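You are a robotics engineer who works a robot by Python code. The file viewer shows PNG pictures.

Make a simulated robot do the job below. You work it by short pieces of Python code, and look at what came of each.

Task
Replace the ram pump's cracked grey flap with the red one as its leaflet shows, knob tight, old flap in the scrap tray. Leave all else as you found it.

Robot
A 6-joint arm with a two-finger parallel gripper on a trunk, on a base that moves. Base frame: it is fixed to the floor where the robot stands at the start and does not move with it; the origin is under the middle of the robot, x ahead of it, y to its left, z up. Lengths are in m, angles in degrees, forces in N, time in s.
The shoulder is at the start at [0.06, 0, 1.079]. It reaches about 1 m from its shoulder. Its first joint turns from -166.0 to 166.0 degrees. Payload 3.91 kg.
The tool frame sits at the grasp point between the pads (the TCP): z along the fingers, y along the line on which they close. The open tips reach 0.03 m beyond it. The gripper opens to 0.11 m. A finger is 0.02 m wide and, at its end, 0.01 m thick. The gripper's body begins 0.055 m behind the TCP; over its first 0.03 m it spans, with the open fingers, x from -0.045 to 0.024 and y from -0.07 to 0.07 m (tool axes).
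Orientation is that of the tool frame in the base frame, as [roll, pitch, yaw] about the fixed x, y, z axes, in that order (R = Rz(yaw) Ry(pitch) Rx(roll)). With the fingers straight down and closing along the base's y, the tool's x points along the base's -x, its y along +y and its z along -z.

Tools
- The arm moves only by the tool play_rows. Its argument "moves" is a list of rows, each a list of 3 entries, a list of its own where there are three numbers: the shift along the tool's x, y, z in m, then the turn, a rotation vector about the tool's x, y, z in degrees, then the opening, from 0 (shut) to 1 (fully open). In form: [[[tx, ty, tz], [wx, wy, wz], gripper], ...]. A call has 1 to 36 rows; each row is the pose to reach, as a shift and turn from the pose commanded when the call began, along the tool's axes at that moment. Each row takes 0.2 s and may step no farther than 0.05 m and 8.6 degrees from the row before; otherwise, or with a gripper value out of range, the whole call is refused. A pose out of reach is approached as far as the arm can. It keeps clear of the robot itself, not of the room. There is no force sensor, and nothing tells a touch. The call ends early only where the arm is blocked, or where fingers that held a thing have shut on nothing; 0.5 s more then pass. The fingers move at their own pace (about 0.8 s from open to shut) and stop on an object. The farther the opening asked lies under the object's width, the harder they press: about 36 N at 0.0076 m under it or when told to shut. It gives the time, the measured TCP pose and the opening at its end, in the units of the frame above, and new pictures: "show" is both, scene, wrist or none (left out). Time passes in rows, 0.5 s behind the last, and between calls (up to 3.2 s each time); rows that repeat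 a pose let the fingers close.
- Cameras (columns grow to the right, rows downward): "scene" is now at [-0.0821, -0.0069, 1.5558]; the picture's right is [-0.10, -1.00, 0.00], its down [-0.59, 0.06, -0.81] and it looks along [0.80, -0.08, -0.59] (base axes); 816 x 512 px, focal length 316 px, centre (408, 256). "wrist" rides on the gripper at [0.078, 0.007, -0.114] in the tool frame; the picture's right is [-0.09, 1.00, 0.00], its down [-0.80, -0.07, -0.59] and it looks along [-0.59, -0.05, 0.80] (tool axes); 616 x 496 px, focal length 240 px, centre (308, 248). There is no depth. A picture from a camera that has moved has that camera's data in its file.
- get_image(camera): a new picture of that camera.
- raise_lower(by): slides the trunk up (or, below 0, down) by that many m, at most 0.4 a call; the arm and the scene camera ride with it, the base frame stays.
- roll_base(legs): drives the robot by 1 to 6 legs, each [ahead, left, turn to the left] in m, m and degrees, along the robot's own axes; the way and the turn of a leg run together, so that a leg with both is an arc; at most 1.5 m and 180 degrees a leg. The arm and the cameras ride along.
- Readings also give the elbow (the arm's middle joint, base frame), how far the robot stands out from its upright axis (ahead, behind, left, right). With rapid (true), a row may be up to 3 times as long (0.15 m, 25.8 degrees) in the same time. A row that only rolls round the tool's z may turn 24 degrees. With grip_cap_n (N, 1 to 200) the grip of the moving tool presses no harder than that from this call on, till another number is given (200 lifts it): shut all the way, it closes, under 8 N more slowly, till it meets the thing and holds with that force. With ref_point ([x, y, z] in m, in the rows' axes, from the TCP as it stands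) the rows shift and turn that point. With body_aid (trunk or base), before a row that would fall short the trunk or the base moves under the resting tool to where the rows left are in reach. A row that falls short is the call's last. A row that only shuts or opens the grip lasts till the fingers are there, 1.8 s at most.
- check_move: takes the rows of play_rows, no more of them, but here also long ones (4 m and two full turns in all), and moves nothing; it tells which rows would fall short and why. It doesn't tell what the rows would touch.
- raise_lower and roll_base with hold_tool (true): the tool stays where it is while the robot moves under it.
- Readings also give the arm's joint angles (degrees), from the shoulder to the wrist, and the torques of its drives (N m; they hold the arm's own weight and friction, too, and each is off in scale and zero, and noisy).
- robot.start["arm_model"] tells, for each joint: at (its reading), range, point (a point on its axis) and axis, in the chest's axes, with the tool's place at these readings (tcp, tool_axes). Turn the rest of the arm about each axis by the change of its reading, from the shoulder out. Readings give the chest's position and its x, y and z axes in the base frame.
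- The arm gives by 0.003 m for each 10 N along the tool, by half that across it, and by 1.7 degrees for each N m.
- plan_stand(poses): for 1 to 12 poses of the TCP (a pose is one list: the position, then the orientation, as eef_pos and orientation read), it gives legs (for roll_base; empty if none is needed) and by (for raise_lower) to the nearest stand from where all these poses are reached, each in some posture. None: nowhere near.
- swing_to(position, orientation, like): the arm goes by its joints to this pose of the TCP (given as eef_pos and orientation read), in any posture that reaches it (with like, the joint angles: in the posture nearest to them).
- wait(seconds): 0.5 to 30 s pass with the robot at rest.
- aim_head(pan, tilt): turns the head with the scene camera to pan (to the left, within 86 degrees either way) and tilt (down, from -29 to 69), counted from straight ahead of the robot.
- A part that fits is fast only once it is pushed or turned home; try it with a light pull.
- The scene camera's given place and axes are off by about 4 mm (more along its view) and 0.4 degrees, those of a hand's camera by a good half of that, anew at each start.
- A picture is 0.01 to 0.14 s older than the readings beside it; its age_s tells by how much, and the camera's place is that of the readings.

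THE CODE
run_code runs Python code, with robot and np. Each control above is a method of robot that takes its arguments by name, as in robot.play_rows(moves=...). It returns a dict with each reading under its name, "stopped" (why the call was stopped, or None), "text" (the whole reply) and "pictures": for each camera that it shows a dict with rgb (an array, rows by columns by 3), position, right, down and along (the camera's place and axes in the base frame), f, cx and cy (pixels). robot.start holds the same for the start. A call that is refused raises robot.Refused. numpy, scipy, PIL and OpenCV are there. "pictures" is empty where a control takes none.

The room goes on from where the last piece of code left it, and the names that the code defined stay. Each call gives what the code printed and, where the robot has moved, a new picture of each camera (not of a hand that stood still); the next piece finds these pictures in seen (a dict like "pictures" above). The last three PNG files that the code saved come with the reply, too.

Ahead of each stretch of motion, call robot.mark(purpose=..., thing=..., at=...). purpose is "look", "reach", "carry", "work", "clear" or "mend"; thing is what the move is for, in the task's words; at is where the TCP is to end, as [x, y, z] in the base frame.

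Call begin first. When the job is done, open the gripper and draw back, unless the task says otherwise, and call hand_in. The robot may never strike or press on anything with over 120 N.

Request:
begin()

```text
The code runs in /workdir/runs/start0.
t: 0.0
eef_pos: [0.2387, 0.4113, 1.164]
orientation: [-179.9, 0.0, -179.9]
gripper_width: 0.11
joint angles: [-74.9, 20.5, 0.0, 82.7, 0.0, 76.8, 74.9]
joint torques: [-1.15, -13.67, -0.49, -8.5, -0.66, 0.24, 0.24]
elbow: [0.0859, 0.0989, 1.5001]
trunk travel left (down, up): [-0.494, 0.046]
robot x, y, heading: [0.0004, -0.0004, 0.1]
stands out: [0.283, 0.28, 0.482, 0.28]
chest position: [-0.0, 0.0014, 1.0798]
chest axes: [[1.0, 0.0, 0.0001], [0.0, 1.0, -0.0012], [-0.0001, 0.0012, 1.0]]
head pan, tilt: [-5.7, 36.1]
at 0 s; pictures: scene, wrist
```

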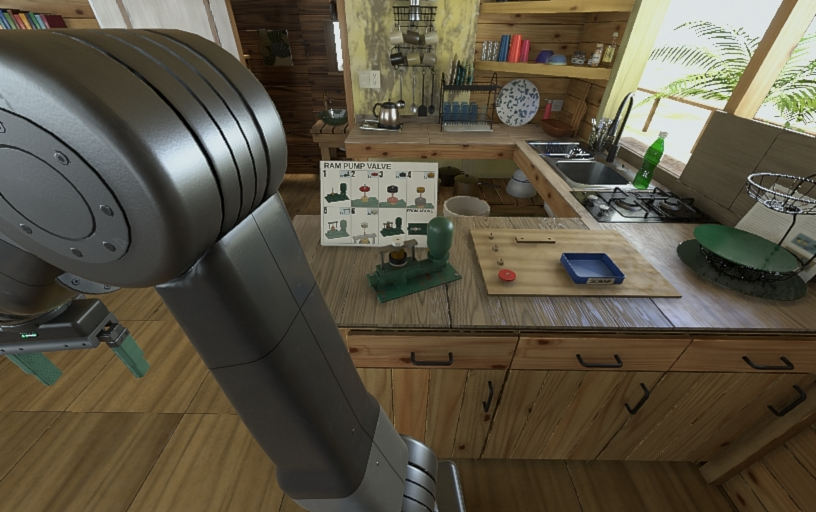

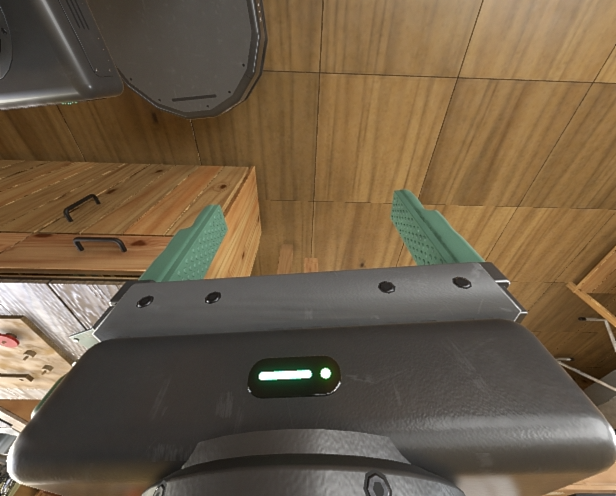

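```python
from PIL import Image
import cv2
print({k:(v if k!='pictures' else None) for k,v in robot.start.items()})
r=robot.get_image(camera='scene')
p=r['pictures']['scene']
print({k:v for k,v in p.items() if k!='rgb'})
def crop(p,box,s,name):
    im=Image.fromarray(p['rgb'] if isinstance(p,dict) else p).crop(box)
    im=im.resize((int(im.width*s),int(im.height*s)),Image.BICUBIC); im.save(name)
crop(p,(310,150,470,310),7,'a.png')
crop(p,(460,210,690,310),6,'b.png')
S0=p
```

```text
{'stopped': None, 'text': 't: 0.0\neef_pos: [0.2387, 0.4113, 1.164]\norientation: [-179.9, 0.0, -179.9]\ngripper_width: 0.11\njoint angles: [-74.9, 20.5, 0.0, 82.7, 0.0, 76.8, 74.9]\njoint torques: [-1.15, -13.67, -0.49, -8.5, -0.66, 0.24, 0.24]\nelbow: [0.0859, 0.0989, 1.5001]\ntrunk travel left (down, up): [-0.494, 0.046]\nrobot x, y, heading: [0.0004, -0.0004, 0.1]\nstands out: [0.283, 0.28, 0.482, 0.28]\nchest position: [-0.0, 0.0014, 1.0798]\nchest axes: [[1.0, 0.0, 0.0001], [0.0, 1.0, -0.0012], [-0.0001, 0.0012, 1.0]]\nhead pan, tilt: [-5.7, 36.1]', 't': 0.0, 'eef_pos': [0.2387, 0.4113, 1.164], 'orientation': [-179.9, 0.0, -179.9], 'gripper_width': 0.11, 'joint angles': [-74.9, 20.5, 0.0, 82.7, 0.0, 76.8, 74.9], 'joint torques': [-1.15, -13.67, -0.49, -8.5, -0.66, 0.24, 0.24], 'elbow': [0.0859, 0.0989, 1.5001], 'trunk travel left (down, up)': [-0.494, 0.046], 'robot x, y, heading': [0.0004, -0.0004, 0.1], 'stands out': [0.283, 0.28, 0.482, 0.28], 'chest position': [-0.0, 0.0014, 1.0798], 'chest axes': [[1.0, 0.0, 0.0001], [0.0, 1.0, -0.0012], [-0.0001, 0.0012, 1.0]], 'head pan, tilt': [-5.7, 36.1], 'pictures': None, 'arm_model': {'at': [-74.93, 20.52, 0.0, 82.71, 0.0, 76.75, 74.93], 'range': [[-164.0, 164.0], [-84.0, 118.0], [0.0, 0.0], [2.0, 152.0], [-164.0, 164.0], [-115.0, 115.0], [-172.0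, 172.0]], 'point': [[0.0601, -0.0011, -0.1799], [0.0601, -0.0013, 0.0001], [0.0719, 0.0422, 0.121], [0.0871, 0.0985, 0.4205], [0.1133, 0.1958, 0.3456], [0.2381, 0.4091, 0.2898], [0.2381, 0.4092, 0.2198]], 'axis': [[-0.0001, 0.0012, -1.0], [-0.9656, 0.2599, 0.0004], [0.0, 0.0, 0.0], [-0.9656, 0.2599, 0.0004], [0.253, 0.9403, -0.2277], [-0.9656, 0.2599, 0.0004], [0.0, 0.0015, -1.0]], 'slides': [False, False, False, False, False, False, False], 'tcp': [0.2381, 0.4094, 0.0848], 'tool_axes': [[-1.0, -0.0001, 0.0], [-0.0001, 1.0, 0.0015], [0.0, 0.0015, -1.0]]}}
{'position': array([-0.0821, -0.0069,  1.5558]), 'right': array([-0.0992, -0.9951,  0.0012]), 'down': array([-0.5863,  0.0575, -0.8081]), 'along': array([ 0.804 , -0.0809, -0.5891]), 'f': 316.5, 'cx': 408.0, 'cy': 256.0, 'age_s': 0.025}
at 0 s; pictures: a.png, b.png
```

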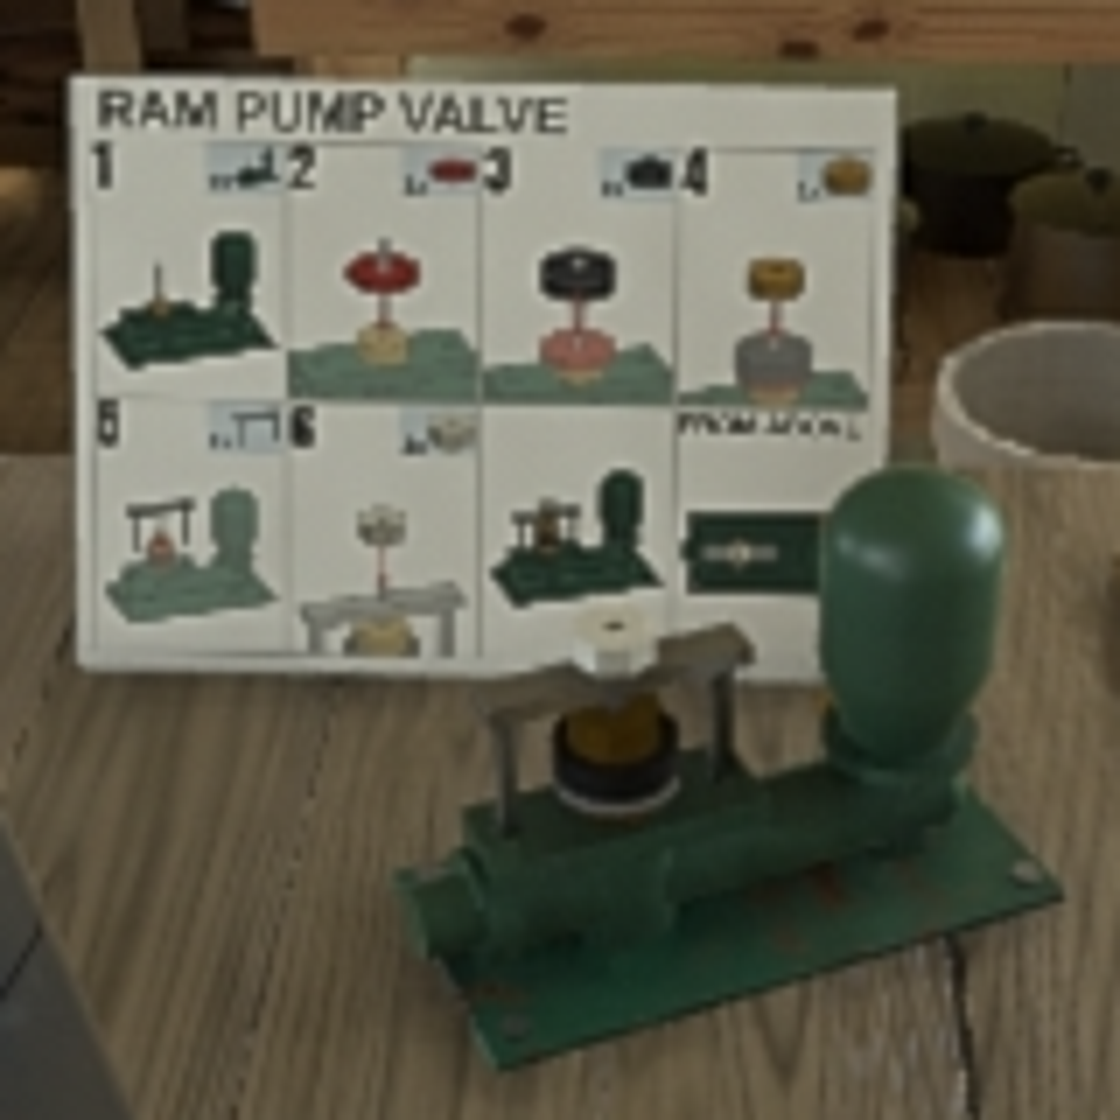

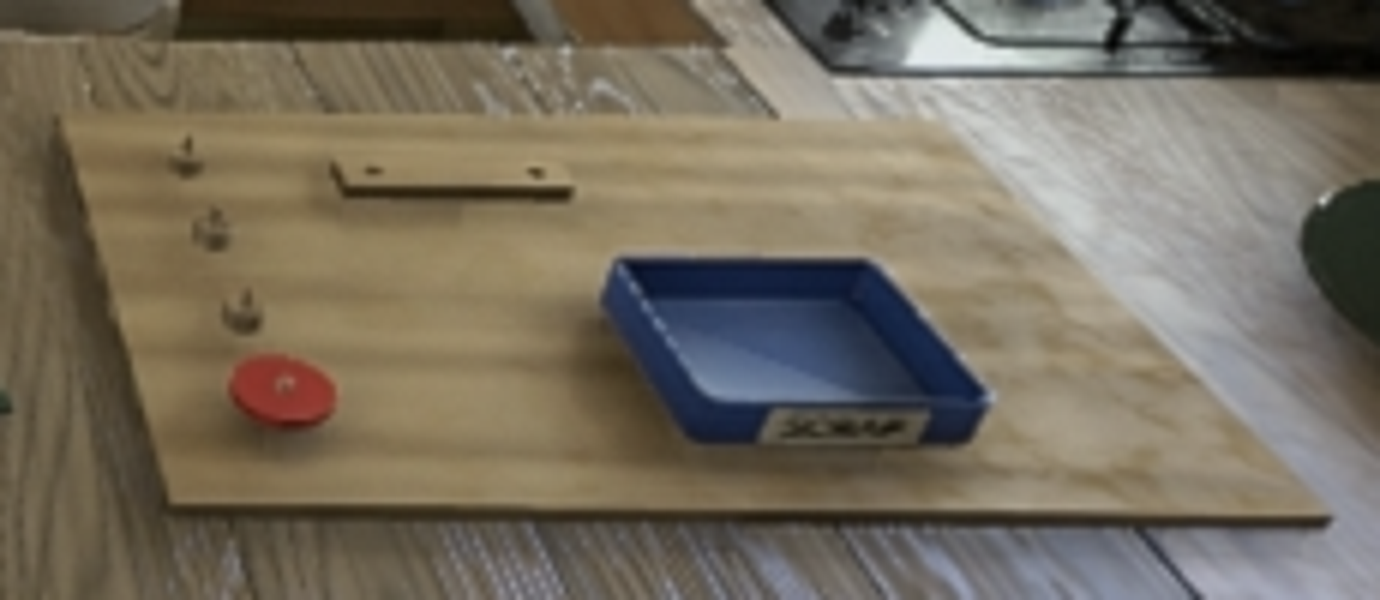

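```python
from scipy.spatial.transform import Rotation as Rot
def avg(cam,n=8):
    ps=[robot.get_image(camera=cam)['pictures'][cam] for i in range(n)]
    q=dict(ps[-1]); q['rgb']=np.mean([x['rgb'].astype(float) for x in ps],0).round().astype(np.uint8); return q
def ray(p,u,v):
    d=np.array(p['along'])+np.array(p['right'])*(u-p['cx'])/p['f']+np.array(p['down'])*(v-p['cy'])/p['f']
    return np.array(p['position']),d/np.linalg.norm(d)
def onz(p,u,v,z):
    o,d=ray(p,u,v); return o+d*(z-o[2])/d[2]
def proj(p,X):
    d=np.array(X)-p['position']; z=d@p['along']
    return np.stack([p['cx']+p['f']*(d@p['right'])/z,p['cy']+p['f']*(d@p['down'])/z],-1)
def tri(obs):
    A=np.zeros((3,3));b=np.zeros(3)
    for p,u,v in obs:
        o,d=ray(p,u,v);M=np.eye(3)-np.outer(d,d);A+=M;b+=M@o
    X=np.linalg.solve(A,b)
    return X,[np.round(proj(p,X)-[u,v],1) for p,u,v in obs]
from PIL import ImageDraw
def zoom(p,box,s,name,step=10,gain=1.0,pts=None):
    a=p['rgb'] if isinstance(p,dict) else p
    if gain!=1: a=(255*(a/255.)**(1/gain)).astype(np.uint8)
    im=Image.fromarray(a).crop(box); im=im.resize((int(im.width*s),int(im.height*s)),Image.BICUBIC)
    d=ImageDraw.Draw(im)
    for x in range((box[0]//step+1)*step,box[2],step):
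        X=(x-box[0])*s; d.line([(X,0),(X,8)],fill=(255,255,0)); d.text((X+2,8),str(x),fill=(255,255,0))
        for y in range((box[1]//step+1)*step,box[3],step):
            Y=(y-box[1])*s; d.point([(X,Y),(X+1,Y),(X-1,Y),(X,Y+1),(X,Y-1)],fill=(0,255,255))
    for y in range((box[1]//step+1)*step,box[3],step):
        Y=(y-box[1])*s; d.line([(0,Y),(8,Y)],fill=(255,255,0)); d.text((10,Y-5),str(y),fill=(255,255,0))
    if pts is not None:
        for u,v in np.array(pts).reshape(-1,2):
            X=(u-box[0])*s;Y=(v-box[1])*s; d.ellipse([X-1,Y-1,X+1,Y+1],fill=(255,0,255))
    im.save(name)
np.set_printoptions(precision=4,suppress=True)
S0=avg('scene',12); W0=avg('wrist',6)
print(np.abs(S0['rgb'].astype(int)-p['rgb']).mean())
zoom(S0,(315,155,470,310),8,'a.png',gain=1.3)
zoom(S0,(465,220,635,305),8,'b.png')
zoom(W0,(0,290,110,430),8,'c.png')
print(robot.get_image(camera='scene')['text'])
```

```text
0.5930534811580882
taken
at 0 s; pictures: a.png, b.png, c.png
```

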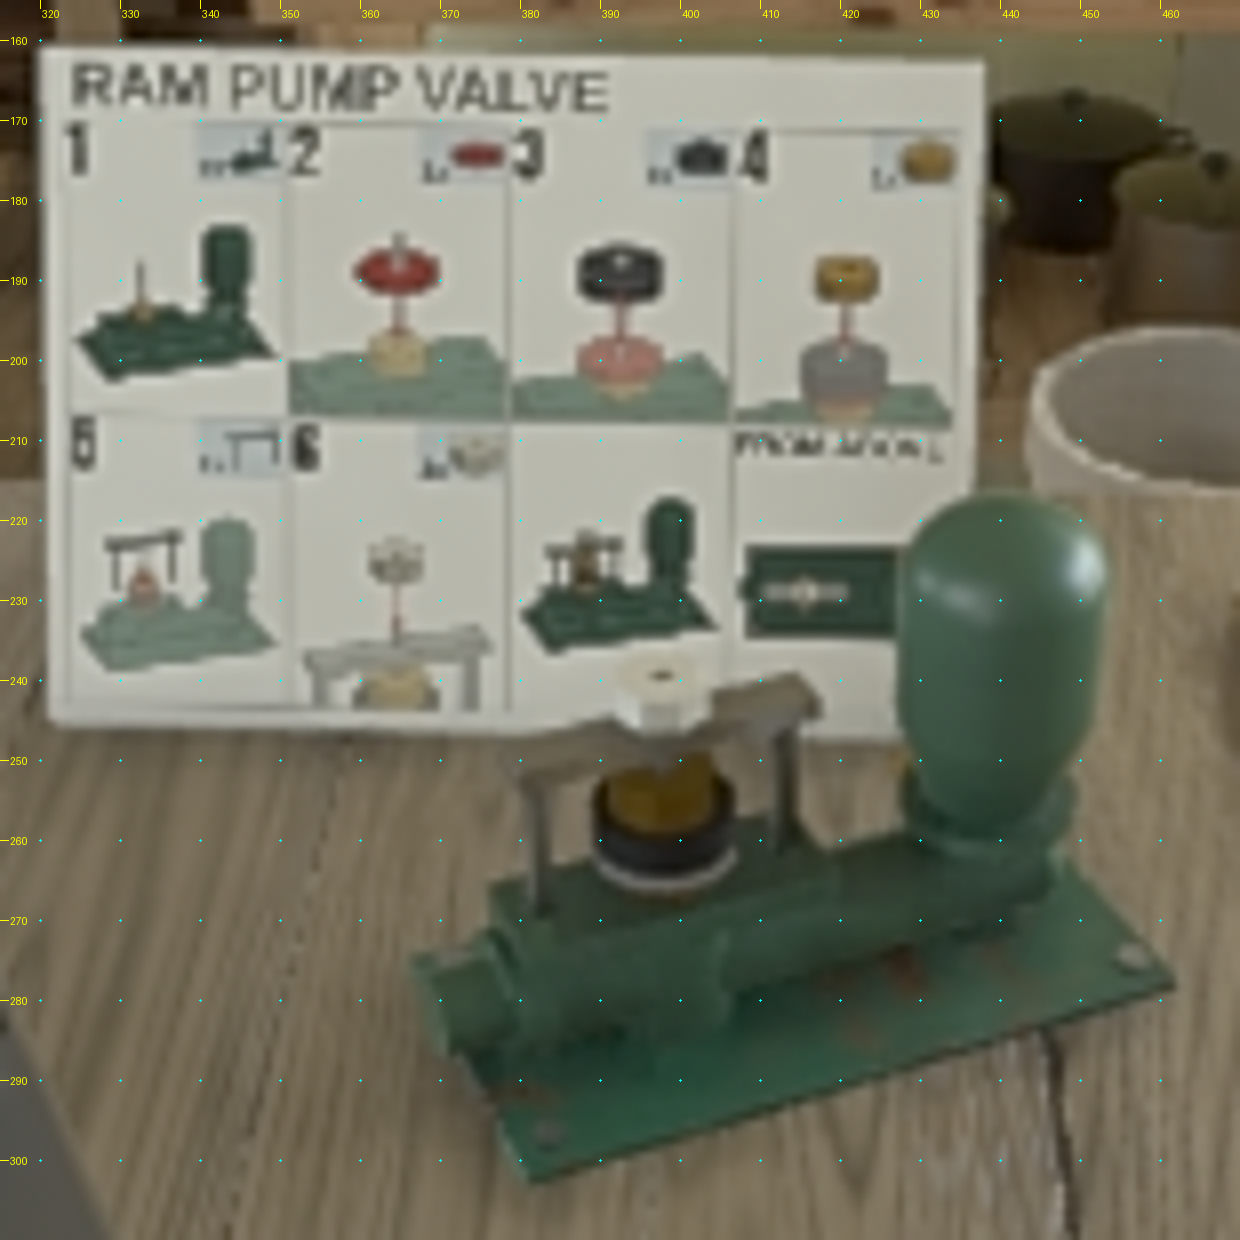

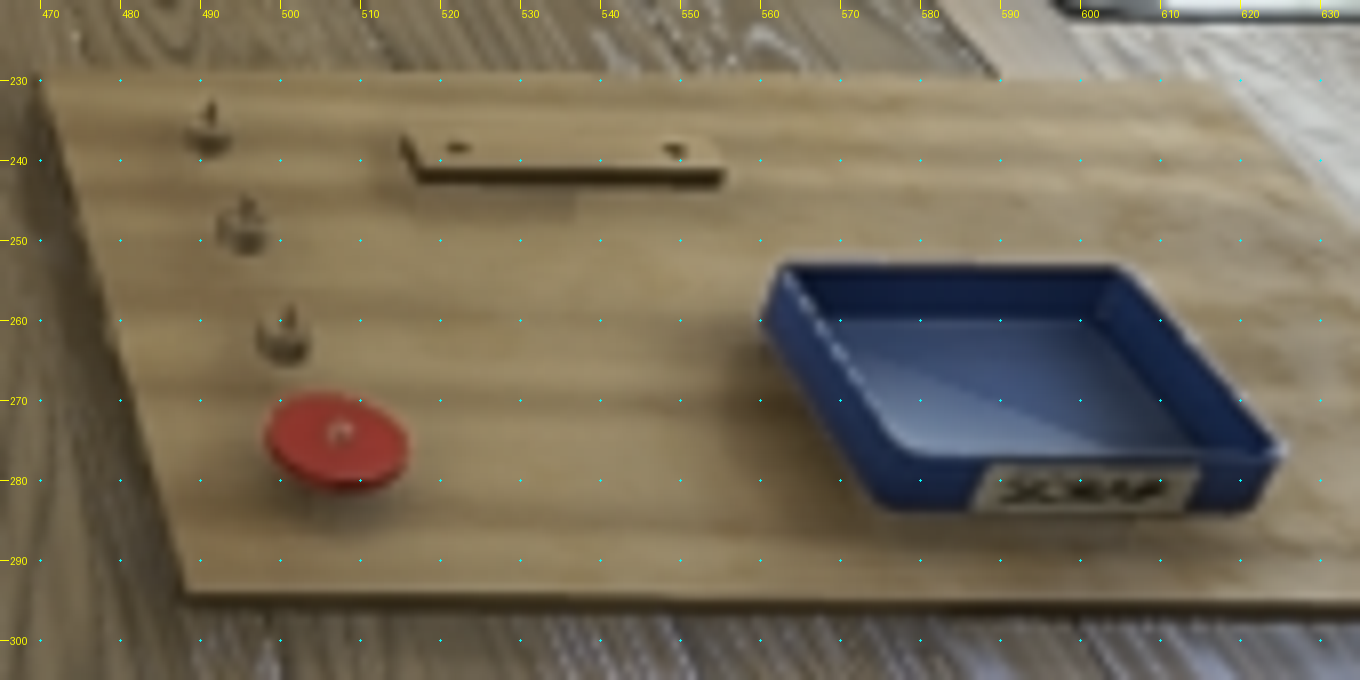

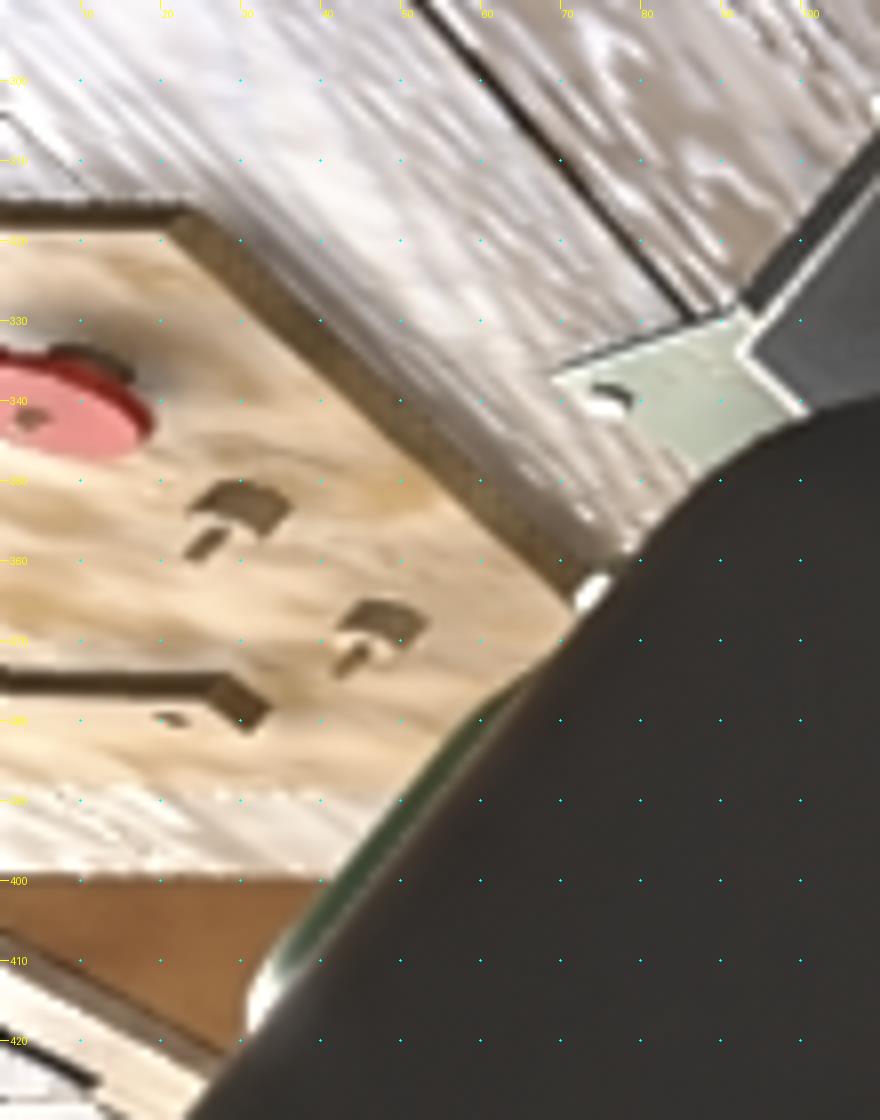

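```python
for n,a,b in [('board corner top',(488.3,294),(20.5,318.8)),('plate corner',(462,278.3),(69,337.5)),('flap peg top',(507.7,273.7),(3,343.2)),('peg2 top',(501.3,258.5),(23.7,359.8)),('peg3 top',(496,244.8),(42,374.3)),('hole L',(522.2,238.5),(21.5,379.8)),('bolt',(456.5,274.3),(75.5,340.5))]:
    print(n,tri([(S0,*a),(W0,*b)]))
print(W0['position'],W0['f'])
```

```text
board corner top (array([ 0.5775, -0.3111,  0.9164]), [array([0.1, 0.2]), array([0.1, 0.2])])
plate corner (array([ 0.6634, -0.253 ,  0.9119]), [array([-0.1, -0.4]), array([ 0.1, -0.5])])
flap peg top (array([ 0.6387, -0.388 ,  0.938 ]), [array([0. , 0.1]), array([0.1, 0. ])])
peg2 top (array([ 0.7133, -0.3932,  0.9406]), [array([0. , 0.1]), array([0.1, 0.1])])
peg3 top (array([ 0.79  , -0.4007,  0.9419]), [array([0.1, 0.2]), array([0. , 0.3])])
hole L (array([ 0.8376, -0.5162,  0.9304]), [array([0. , 0.1]), array([0.1, 0.1])])
bolt (array([ 0.6739, -0.2377,  0.9176]), [array([0.1, 0.4]), array([0. , 0.5])])
[0.1602 0.42   1.2764] 239.7
at 0 s; pictures: none, as the robot has not moved
```

```python
A=onz(S0,381.5,302.5,.911);B=onz(S0,462,278,.911);print(A,B,np.linalg.norm(B-A),np.degrees(np.arctan2(*(B-A)[[1,0]])))
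for z in [1.0,1.02,1.04,1.06,1.08]:
    print(z,onz(S0,397.7,239.5,z),onz(S0,379,250,z),onz(S0,416,241.5,z))
for uv in [(562.5,253),(606,253.5),(625.5,277),(578,277)]: print(onz(S0,*uv,.945))
for uv in [(340,328),(800,329)]: print(onz(S0,*uv,.905))
for uv in [(321,245.5),(426,248)]: print('leaflet',onz(S0,*uv,.905))
print(onz(S0,491.3,232.8,.941),onz(S0,549.3,238.8,.93))
```

```text
[0.5793 0.003  0.911 ] [ 0.6639 -0.2535  0.911 ] 0.27007034437005917 -71.74507511279282
1.0 [ 0.7692 -0.0592  1.    ] [0.7161 0.002  1.    ] [ 0.7519 -0.1163  1.    ]
1.02 [ 0.7385 -0.0574  1.02  ] [0.6874 0.0017 1.02  ] [ 0.7219 -0.1124  1.02  ]
1.04 [ 0.7079 -0.0555  1.04  ] [0.6587 0.0014 1.04  ] [ 0.6919 -0.1085  1.04  ]
1.06 [ 0.6773 -0.0536  1.06  ] [0.63  0.001 1.06 ] [ 0.6619 -0.1045  1.06  ]
1.08 [ 0.6466 -0.0517  1.08  ] [0.6012 0.0007 1.08  ] [ 0.6318 -0.1006  1.08  ]
[ 0.7183 -0.6033  0.945 ]
[ 0.7015 -0.7457  0.945 ]
[ 0.5811 -0.731   0.945 ]
[ 0.595  -0.5887  0.945 ]
[0.5003 0.116  0.905 ]
[ 0.3769 -1.1001  0.905 ]
leaflet [0.902  0.2137 0.905 ]
leaflet [ 0.8486 -0.1659  0.905 ]
[ 0.8709 -0.4098  0.941 ] [ 0.8274 -0.6139  0.93  ]
at 0 s; pictures: none, as the robot has not moved
```

```python
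print(tri([(S0,432,364),(W0,100,239)]),tri([(S0,491,397),(W0,82,203)]))
poses=[[0.66,-0.053,1.16,180,0,180],[0.66,-0.053,1.0,180,0,180],[0.871,-0.41,.95,180,0,180],[0.871,-0.41,1.05,180,0,180],[0.832,-0.565,1.12,180,0,180],[0.65,-0.667,.96,180,0,180],[0.639,-0.388,.95,180,0,180]]
print(robot.plan_stand(poses=poses)['text'])
for x in [.68,.70,.72]:
    o,d=ray(S0,440,228.5); print(o+d*(x-o[0])/d[0], 13/316.5*(x-o[0])/d[0])
```

```text
(array([ 0.4517, -0.1293,  0.7818]), [array([0., 0.]), array([ 0., -0.])]) (array([ 0.4399, -0.3287,  0.5832]), [array([0. , 2.4]), array([0. , 2.2])])
legs: [[0.15, -0.375, 0.0]]
by: 0.0
[ 0.68   -0.1751  1.0879] 0.03737631523845555
[ 0.7    -0.1795  1.0756] 0.0383571921637529
[ 0.72   -0.184   1.0633] 0.03933806908905025
at 0 s; pictures: scene, wrist
```

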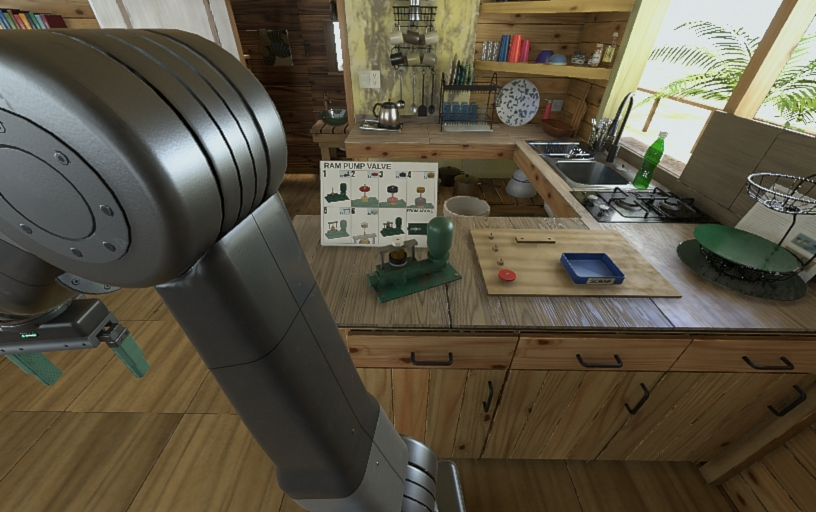

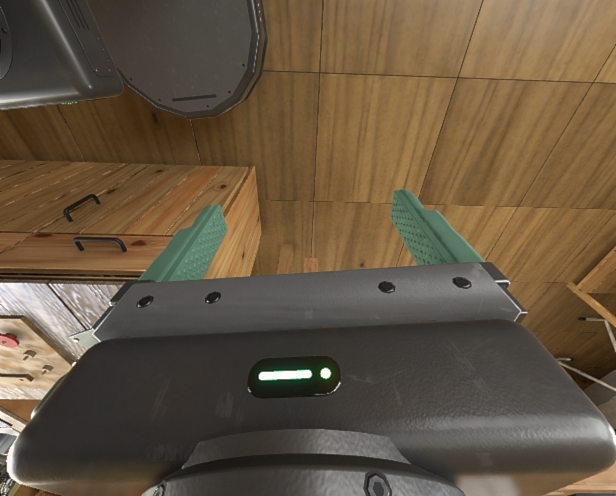

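```python
for z in [.2,.3]:
    print(z,[np.round(onz(W0,u,v,z)[:2],3).tolist() for u,v in [(122,72),(150,100),(190,112),(225,105),(250,80),(260,40),(258,5)]])
AM=robot.start['arm_model']
from scipy.optimize import least_squares
def fk(q):
    R=np.eye(3);t=np.zeros(3)
    for i in range(7):
        a=np.array(AM['axis'][i])
        if not a.any(): continue
        Ri=Rot.from_rotvec(a/np.linalg.norm(a)*np.radians(q[i]-AM['at'][i])).as_matrix();c=np.array(AM['point'][i])
        t=t+R@(c-Ri@c);R=R@Ri
    return R@AM['tcp']+t,R@np.array(AM['tool_axes']).T
def ik(P,R,chest,Rc,q0):
    idx=[0,1,3,4,5,6]
    def f(x):
        q=np.zeros(7);q[idx]=x;p,r=fk(q)
        return np.r_[(Rc@p+chest-P)*5,Rot.from_matrix((Rc@r).T@R).as_rotvec()]
    s=least_squares(f,np.array(q0)[idx]);q=np.zeros(7);q[idx]=s.x;return np.round(q,1),round(s.cost,6)
def Rd(yaw,tilt=0):
    # fingers down; yaw 0: camera on the robot's side; tilt>0: fingers lean away from camera side
    return (Rot.from_euler('z',yaw,degrees=True)*Rot.from_euler('y',-tilt,degrees=True)).as_matrix()@np.diag([-1.,1,-1])
Rc=Rot.from_euler('z',14,degrees=True).as_matrix()
for P in [[.66,-.053,1.16],[.66,-.053,1.0],[.871,-.41,.95],[.871,-.41,1.05],[.832,-.565,1.1],[.65,-.667,.96]]:
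    print(P,ik(np.array(P),Rd(0),np.array([.115,-.32,1.08]),Rc,[0,30,0,70,0,70,0]))
```

```text
0.2 [[0.105, -0.254], [0.197, -0.194], [0.25, -0.057], [0.238, 0.088], [0.169, 0.203], [0.062, 0.262], [-0.022, 0.273]]
0.3 [[0.11, -0.192], [0.194, -0.137], [0.241, -0.012], [0.231, 0.119], [0.168, 0.223], [0.071, 0.277], [-0.005, 0.287]]
[0.66, -0.053, 1.16] (array([-20.4,  33.5,   0. ,  64.8,  -0.1,  81.7,  34.4]), np.float64(0.0))
[0.66, -0.053, 1.0] (array([-20.4,  43.2,   0. ,  76.8,  -0.1,  60.1,  34.4]), np.float64(0.0))
[0.871, -0.41, 0.95] (array([17.1, 65.4,  0. , 40.8, -0.1, 73.7, -3.1]), np.float64(0.0))
[0.871, -0.41, 1.05] (array([17.1, 60.1,  0. , 35.1, -0.1, 84.8, -3.1]), np.float64(0.0))
[0.832, -0.565, 1.1] (array([ 30.1,  59. ,   0. ,  29.3,  -0.1,  91.7, -16.1]), np.float64(0.0))
[0.65, -0.667, 0.96] (array([ 44.8,  51.5,   0. ,  68.1,  -0.1,  60.3, -30.8]), np.float64(0.0))
at 0 s; pictures: none, as the robot has not moved
```

```python
robot.mark(purpose='reach',thing='ram pump knob',at=[0.247,0.137,1.164])
r=robot.roll_base(legs=[[0.075,-0.332,14]]);print(r['text'])
last=r
S1=avg('scene',8)
k=proj(S1,[.66,-.053,1.06]);print(k)
u,v=k.astype(int)
zoom(S1,(u-60,v-95,u+110,v+85),7,'a.png',gain=1.3)
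u,v=proj(S1,[.75,-.5,.93]).astype(int)
zoom(S1,(u-70,v-45,u+130,v+75),7,'b.png')
```

```text
t: 2.3
eef_pos: [0.244, 0.1372, 1.1619]
orientation: [-179.8, 0.1, -165.4]
gripper_width: 0.11
joint angles: [-75.0, 20.6, 0.0, 82.6, 0.0, 76.8, 75.0]
joint torques: [-1.23, -13.58, -0.25, -8.61, -0.7, 0.3, 0.23]
elbow: [0.1786, -0.2016, 1.502]
trunk travel left (down, up): [-0.494, 0.046]
robot x, y, heading: [0.1162, -0.3216, 14.6]
stands out: [0.283, 0.28, 0.484, 0.28]
chest position: [0.1166, -0.3201, 1.0792]
chest axes: [[0.9678, 0.2517, 0.0002], [-0.2517, 0.9678, -0.0018], [-0.0006, 0.0017, 1.0]]
head pan, tilt: [-5.7, 36.1]
[332.5265 260.7526]
at 2 s; pictures: scene, wrist, a.png, b.png
```

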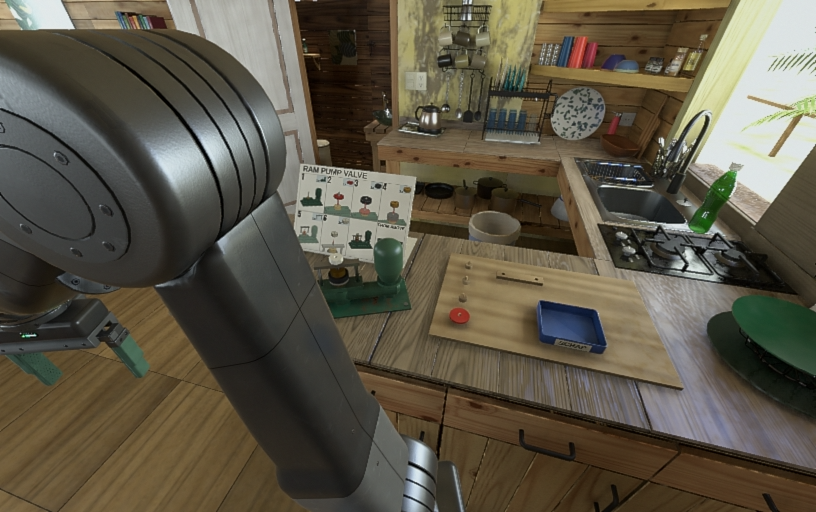

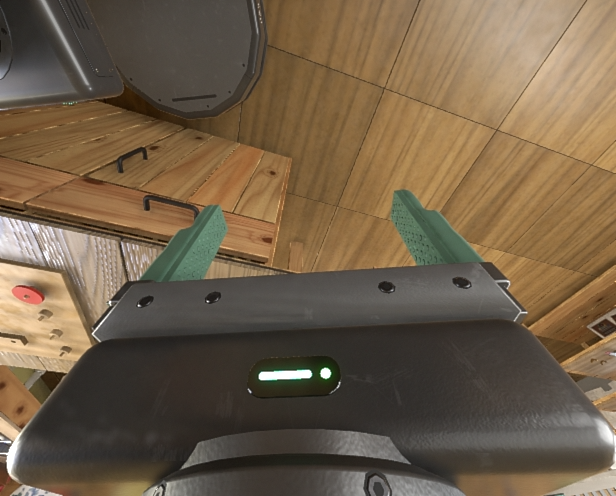

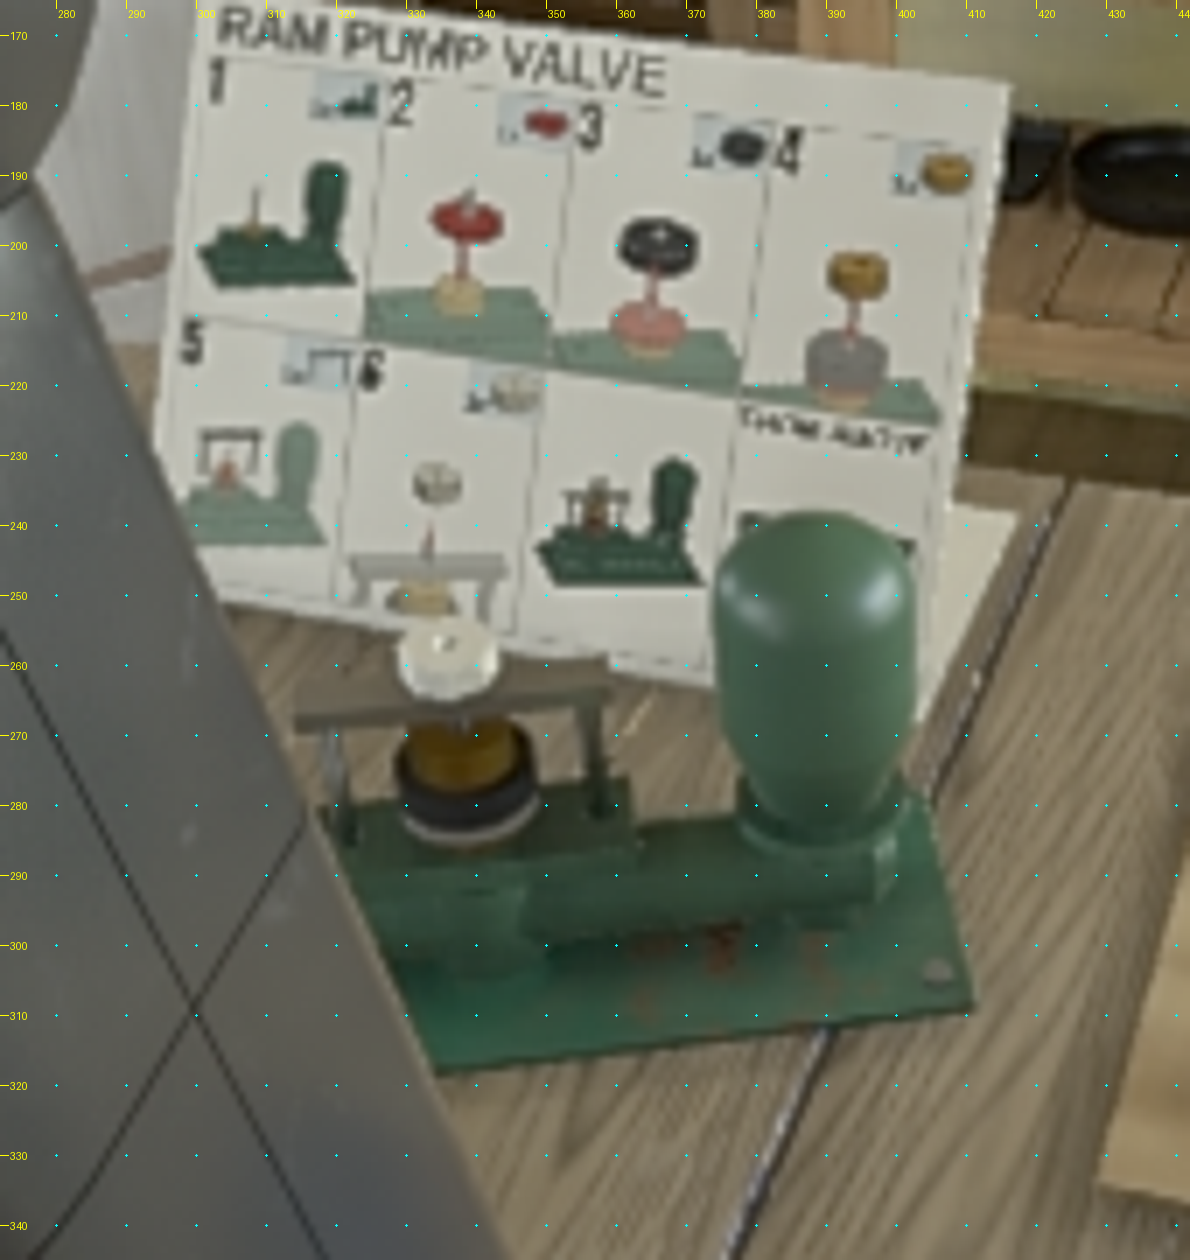

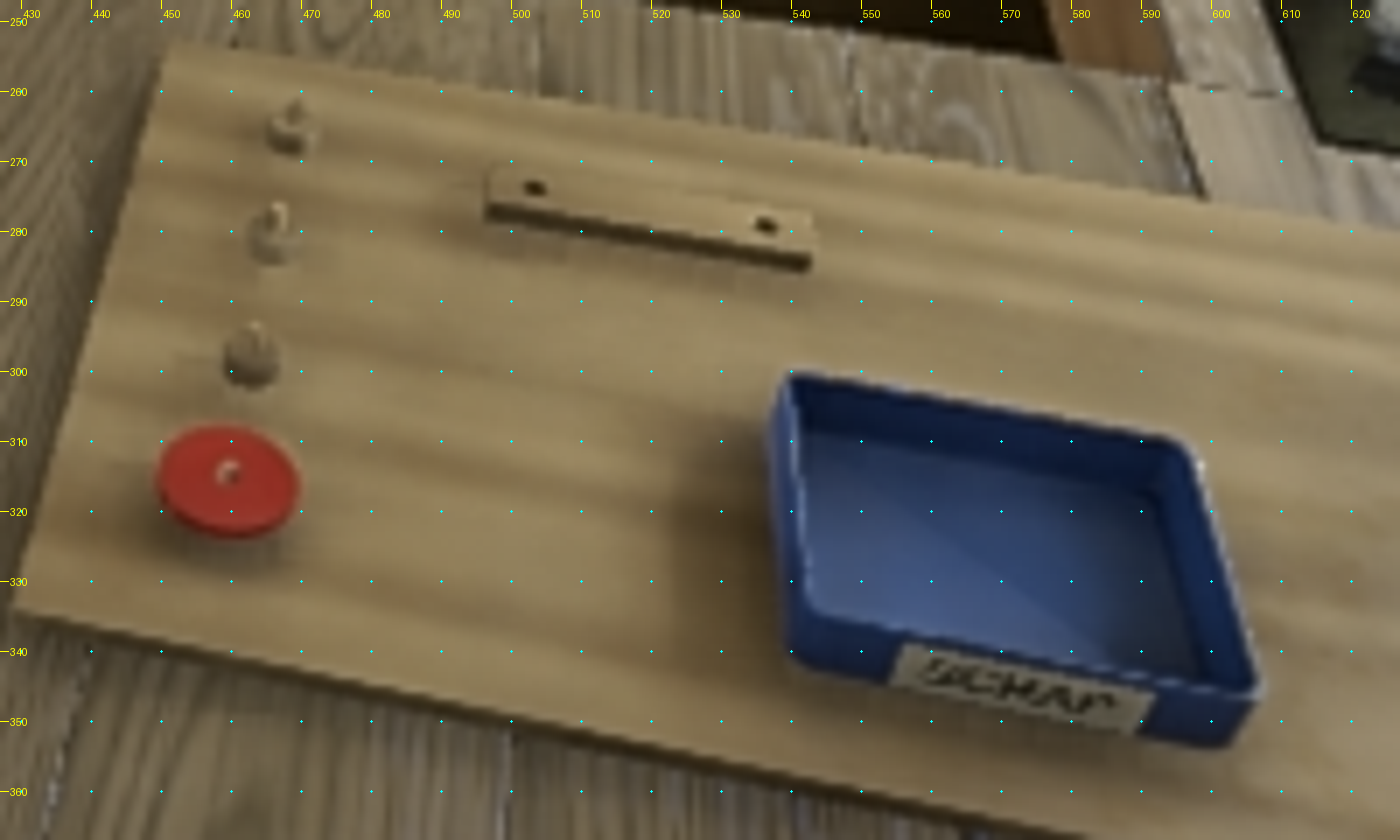

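```python
W1=avg('wrist',6)
for n,a,b in [('knob top',(397.7,239.5),(335.8,256.8)),('plate corner',(462,278.3),(411,309)),('flap peg',(507.7,273.7),(459.8,313.8)),('peg2',(501.3,258.5),(463.5,293.5)),('peg3',(496,244.8),(466.5,276.3)),('peg4',(491.3,232.8),(469,261.3)),('holeL',(522.2,238.5),(503.3,273.8)),('holeR',(549.3,238.8),(536.4,279.1)),('dome',(440,229.5),(388.3,252.5)),('bridgeR',(417.5,242.7),(359,263.3)),('legRbot',(413.5,261.5),(358,281)),('legLbot',(383,269),(321.8,285)),('greyflap',(398,261),(338.8,279))]:
    print(n,tri([(S0,*a),(S1,*b)]))
zoom(W1,(0,255,110,375),9,'c.png')
```

```text
knob top (array([ 0.6817, -0.0539,  1.0571]), [array([0., 0.]), array([0., 0.])])
plate corner (array([ 0.6777, -0.2582,  0.8978]), [array([0., 0.]), array([-0.,  0.])])
flap peg (array([ 0.652 , -0.3949,  0.927 ]), [array([ 0., -0.]), array([0. , 0.1])])
peg2 (array([ 0.7369, -0.404 ,  0.9238]), [array([-0.1, -0.2]), array([0. , 0.3])])
peg3 (array([ 0.8163, -0.4119,  0.9251]), [array([-0. , -0.1]), array([0. , 0.2])])
peg4 (array([ 0.8941, -0.4194,  0.9265]), [array([-0. , -0.1]), array([0. , 0.1])])
holeL (array([ 0.861 , -0.529 ,  0.9148]), [array([0., 0.]), array([-0., -0.])])
holeR (array([ 0.8509, -0.6294,  0.9141]), [array([ 0., -0.]), array([0. , 0.1])])
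dome (array([ 0.7293, -0.1864,  1.0533]), [array([0.1, 0.2]), array([-0. , -0.2])])
bridgeR (array([ 0.6911, -0.113 ,  1.0357]), [array([0. , 0.1]), array([-0. , -0.1])])
legRbot (array([ 0.6966, -0.1021,  0.9646]), [array([-0.1, -0.4]), array([0. , 0.5])])
legLbot (array([ 0.6636, -0.0068,  0.9667]), [array([ 0., -0.]), array([0., 0.])])
greyflap (array([ 0.679 , -0.0532,  0.9818]), [array([-0., -0.]), array([0. , 0.1])])
at 2 s; pictures: c.png
```

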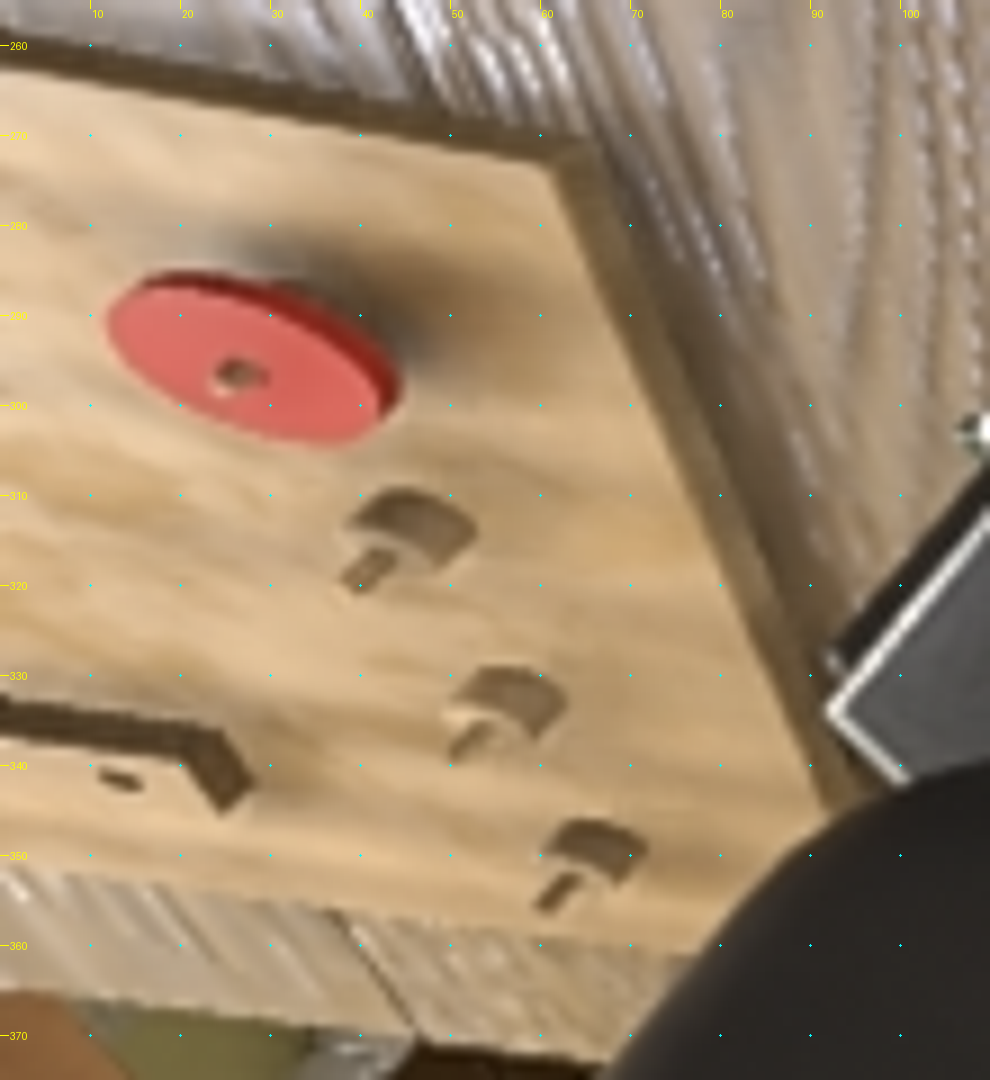

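```python
def pose(r): return np.array(r['eef_pos']),Rot.from_euler('xyz',r['orientation'],degrees=True).as_matrix()
Pc,Rcm=pose(last); Gc=1.0
LOG=[]
def brief(r):
    P,R=pose(r); e=Rot.from_matrix(R@np.diag([-1.,1,-1])).as_euler('xyz',degrees=True)
    print('t',r['t'],'P',P,'rpy',np.round(e,2),'meas-cmd mm',np.round((P-Pc)*1e3,1),'w',r['gripper_width'],'stop',r['stopped']); print('   q',r['joint angles'],'tau',r['joint torques'])
def play(seq,quiet=False,**kw):
    global Pc,Rcm,Gc,last
    for i in range(0,len(seq),36):
        s=seq[i:i+36]
        rows=[[(Rcm.T@(P-Pc)).tolist(),np.degrees(Rot.from_matrix(Rcm.T@R).as_rotvec()).tolist(),float(g)] for P,R,g in s]
        r=robot.play_rows(moves=rows,**kw); last=r
        Pc,Rcm,Gc=s[-1][0].copy(),s[-1][1].copy(),s[-1][2]
        LOG.append((Pc.copy(),Rcm.copy(),r))
        if not quiet: brief(r)
        if r['stopped']: print(r['text']); break
    return r
def plan(wps,v=0.045,w=8.0,blend=0.04,acc=0.4,vend=0.2):
    # wps: list of (P,R or None,g or None[,speed per row])
    pts=[(Pc,Rcm,Gc,v)]
    for x in wps:
        pts.append((np.array(x[0],float),pts[-1][1] if x[1] is None else x[1],pts[-1][2] if x[2] is None else x[2],x[3] if len(x)>3 else v))
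    n=len(pts)-1; L=[np.linalg.norm(pts[i+1][0]-pts[i][0]) for i in range(n)]
    D=[]
    for i in range(n):
        a,b=pts[i],pts[i+1]; rv=Rot.from_matrix(a[1].T@b[1]).as_rotvec()
        for t in np.linspace(0,1,201)[(1 if i else 0):]:
            P=a[0]+(b[0]-a[0])*t
            for j,s in ((i,t*L[i]),(i+1,(t-1)*L[i])):
                if 0<j<n:
                    rr=min(blend,L[j-1]/2,L[j]/2)
                    if rr>1e-5 and abs(s)<rr:
                        c=pts[j][0];p0=c+(pts[j-1][0]-c)*rr/L[j-1];p1=c+(pts[j+1][0]-c)*rr/L[j];k=(s+rr)/2/rr
                        P=(1-k)**2*p0+2*k*(1-k)*c+k*k*p1
            D.append((P,a[1]@Rot.from_rotvec(rv*t).as_matrix(),a[2]+(b[2]-a[2])*t,b[3],np.degrees(np.linalg.norm(rv))/200))
    ds=np.array([max(np.linalg.norm(D[i+1][0]-D[i][0])/v,D[i+1][4]/w,1e-6) for i in range(len(D)-1)])
    sp=np.array([min(1,d[3]/v) for d in D]); sp[0]=min(sp[0],.2); sp[-1]=min(sp[-1],vend)
    for i in range(len(ds)): sp[i+1]=min(sp[i+1],np.sqrt(sp[i]**2+2*acc*ds[i]))
    for i in range(len(ds))[::-1]: sp[i]=min(sp[i],np.sqrt(sp[i+1]**2+2*acc*ds[i]))
    T=np.r_[0,np.cumsum(ds/((sp[1:]+sp[:-1])/2))]; N=int(np.ceil(T[-1]))
    return [D[min(len(D)-1,int(np.searchsorted(T,T[-1]*k/N-1e-9)))][:3] for k in range(1,N+1)]
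def G(wd): return wd/0.11
PICS={}
def snap(name,n=4):
    q=avg('wrist',n); q['P'],q['R']=pose(last); q['Pc'],q['Rc']=Pc.copy(),Rcm.copy(); q['w']=last['gripper_width']; PICS[name]=q; return q
robot.mark(purpose='reach',thing='knob',at=[0.67,-0.053,1.08])
seq=plan([([0.655,-0.055,1.16],Rd(-72),G(0.07))]);print(len(seq))
play(seq)
a=snap('k1'); zoom(a,(180,40,440,280),5,'a.png',step=20)
```

```text
code9:40: RuntimeWarning: divide by zero encountered in divide
  T=np.r_[0,np.cumsum(ds/((sp[1:]+sp[:-1])/2))]; N=int(np.ceil(T[-1]))
Traceback (most recent call last):
  File "code9", line 47, in <module>
    seq=plan([([0.655,-0.055,1.16],Rd(-72),G(0.07))]);print(len(seq))
  File "code9", line 40, in plan
    T=np.r_[0,np.cumsum(ds/((sp[1:]+sp[:-1])/2))]; N=int(np.ceil(T[-1]))
                                                     ~~~^^^^^^^^^^^^^^^^
OverflowError: cannot convert float infinity to integer
at 2 s; pictures: none, as the robot has not moved
```

```python
def plan(wps,v=0.045,w=7.8,blend=0.04,acc=0.4,vend=0.2):
    pts=[(Pc,Rcm,Gc,v)]
    for x in wps:
        pts.append((np.array(x[0],float),pts[-1][1] if x[1] is None else x[1],pts[-1][2] if x[2] is None else x[2],x[3] if len(x)>3 else v))
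    n=len(pts)-1; L=[np.linalg.norm(pts[i+1][0]-pts[i][0]) for i in range(n)]
    D=[];M=400
    for i in range(n):
        a,b=pts[i],pts[i+1]; rv=Rot.from_matrix(a[1].T@b[1]).as_rotvec()
        for t in np.linspace(0,1,M+1)[(1 if i else 0):]:
            P=a[0]+(b[0]-a[0])*t
            for j,s in ((i,t*L[i]),(i+1,(t-1)*L[i])):
                if 0<j<n:
                    rr=min(blend,L[j-1]/2,L[j]/2)
                    if rr>1e-5 and abs(s)<rr:
                        c=pts[j][0];p0=c+(pts[j-1][0]-c)*rr/L[j-1];p1=c+(pts[j+1][0]-c)*rr/L[j];k=(s+rr)/2/rr
                        P=(1-k)**2*p0+2*k*(1-k)*c+k*k*p1
            D.append((P,a[1]@Rot.from_rotvec(rv*t).as_matrix(),a[2]+(b[2]-a[2])*t,b[3],np.degrees(np.linalg.norm(rv))/M))
    ds=np.array([max(np.linalg.norm(D[i+1][0]-D[i][0])/v,D[i+1][4]/w,1e-6) for i in range(len(D)-1)])
    sp=np.array([min(1.,d[3]/v) for d in D],float); sp[0]=min(sp[0],.2); sp[-1]=min(sp[-1],vend)
    for i in range(len(ds)): sp[i+1]=min(sp[i+1],np.sqrt(sp[i]**2+2*acc*ds[i]))
    for i in range(len(ds))[::-1]: sp[i]=min(sp[i],np.sqrt(sp[i+1]**2+2*acc*ds[i]))
    T=np.r_[0,np.cumsum(ds/((sp[1:]+sp[:-1])/2))]; N=int(np.ceil(T[-1]))
    return [D[min(len(D)-1,int(np.searchsorted(T,T[-1]*k/N-1e-9)))][:3] for k in range(1,N+1)]
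robot.mark(purpose='reach',thing='knob',at=[0.67,-0.053,1.08])
seq=plan([([0.655,-0.055,1.16],Rd(-72),G(0.07))]);print(len(seq))
play(seq)
a=snap('k1'); zoom(a,(180,40,440,280),5,'a.png',step=20)
```

```text
13
t 5.5 P [ 0.6555 -0.0541  1.1611] rpy [ -0.1   0.3 -71.6] meas-cmd mm [0.5 0.9 1.1] w 0.0709 stop None
   q [-19.9, 32.5, 0.0, 66.1, 0.3, 81.4, 106.1] tau [-1.37, -18.72, -0.58, -8.27, -0.78, 0.14, 0.22]
at 5 s; pictures: scene, wrist, a.png
```

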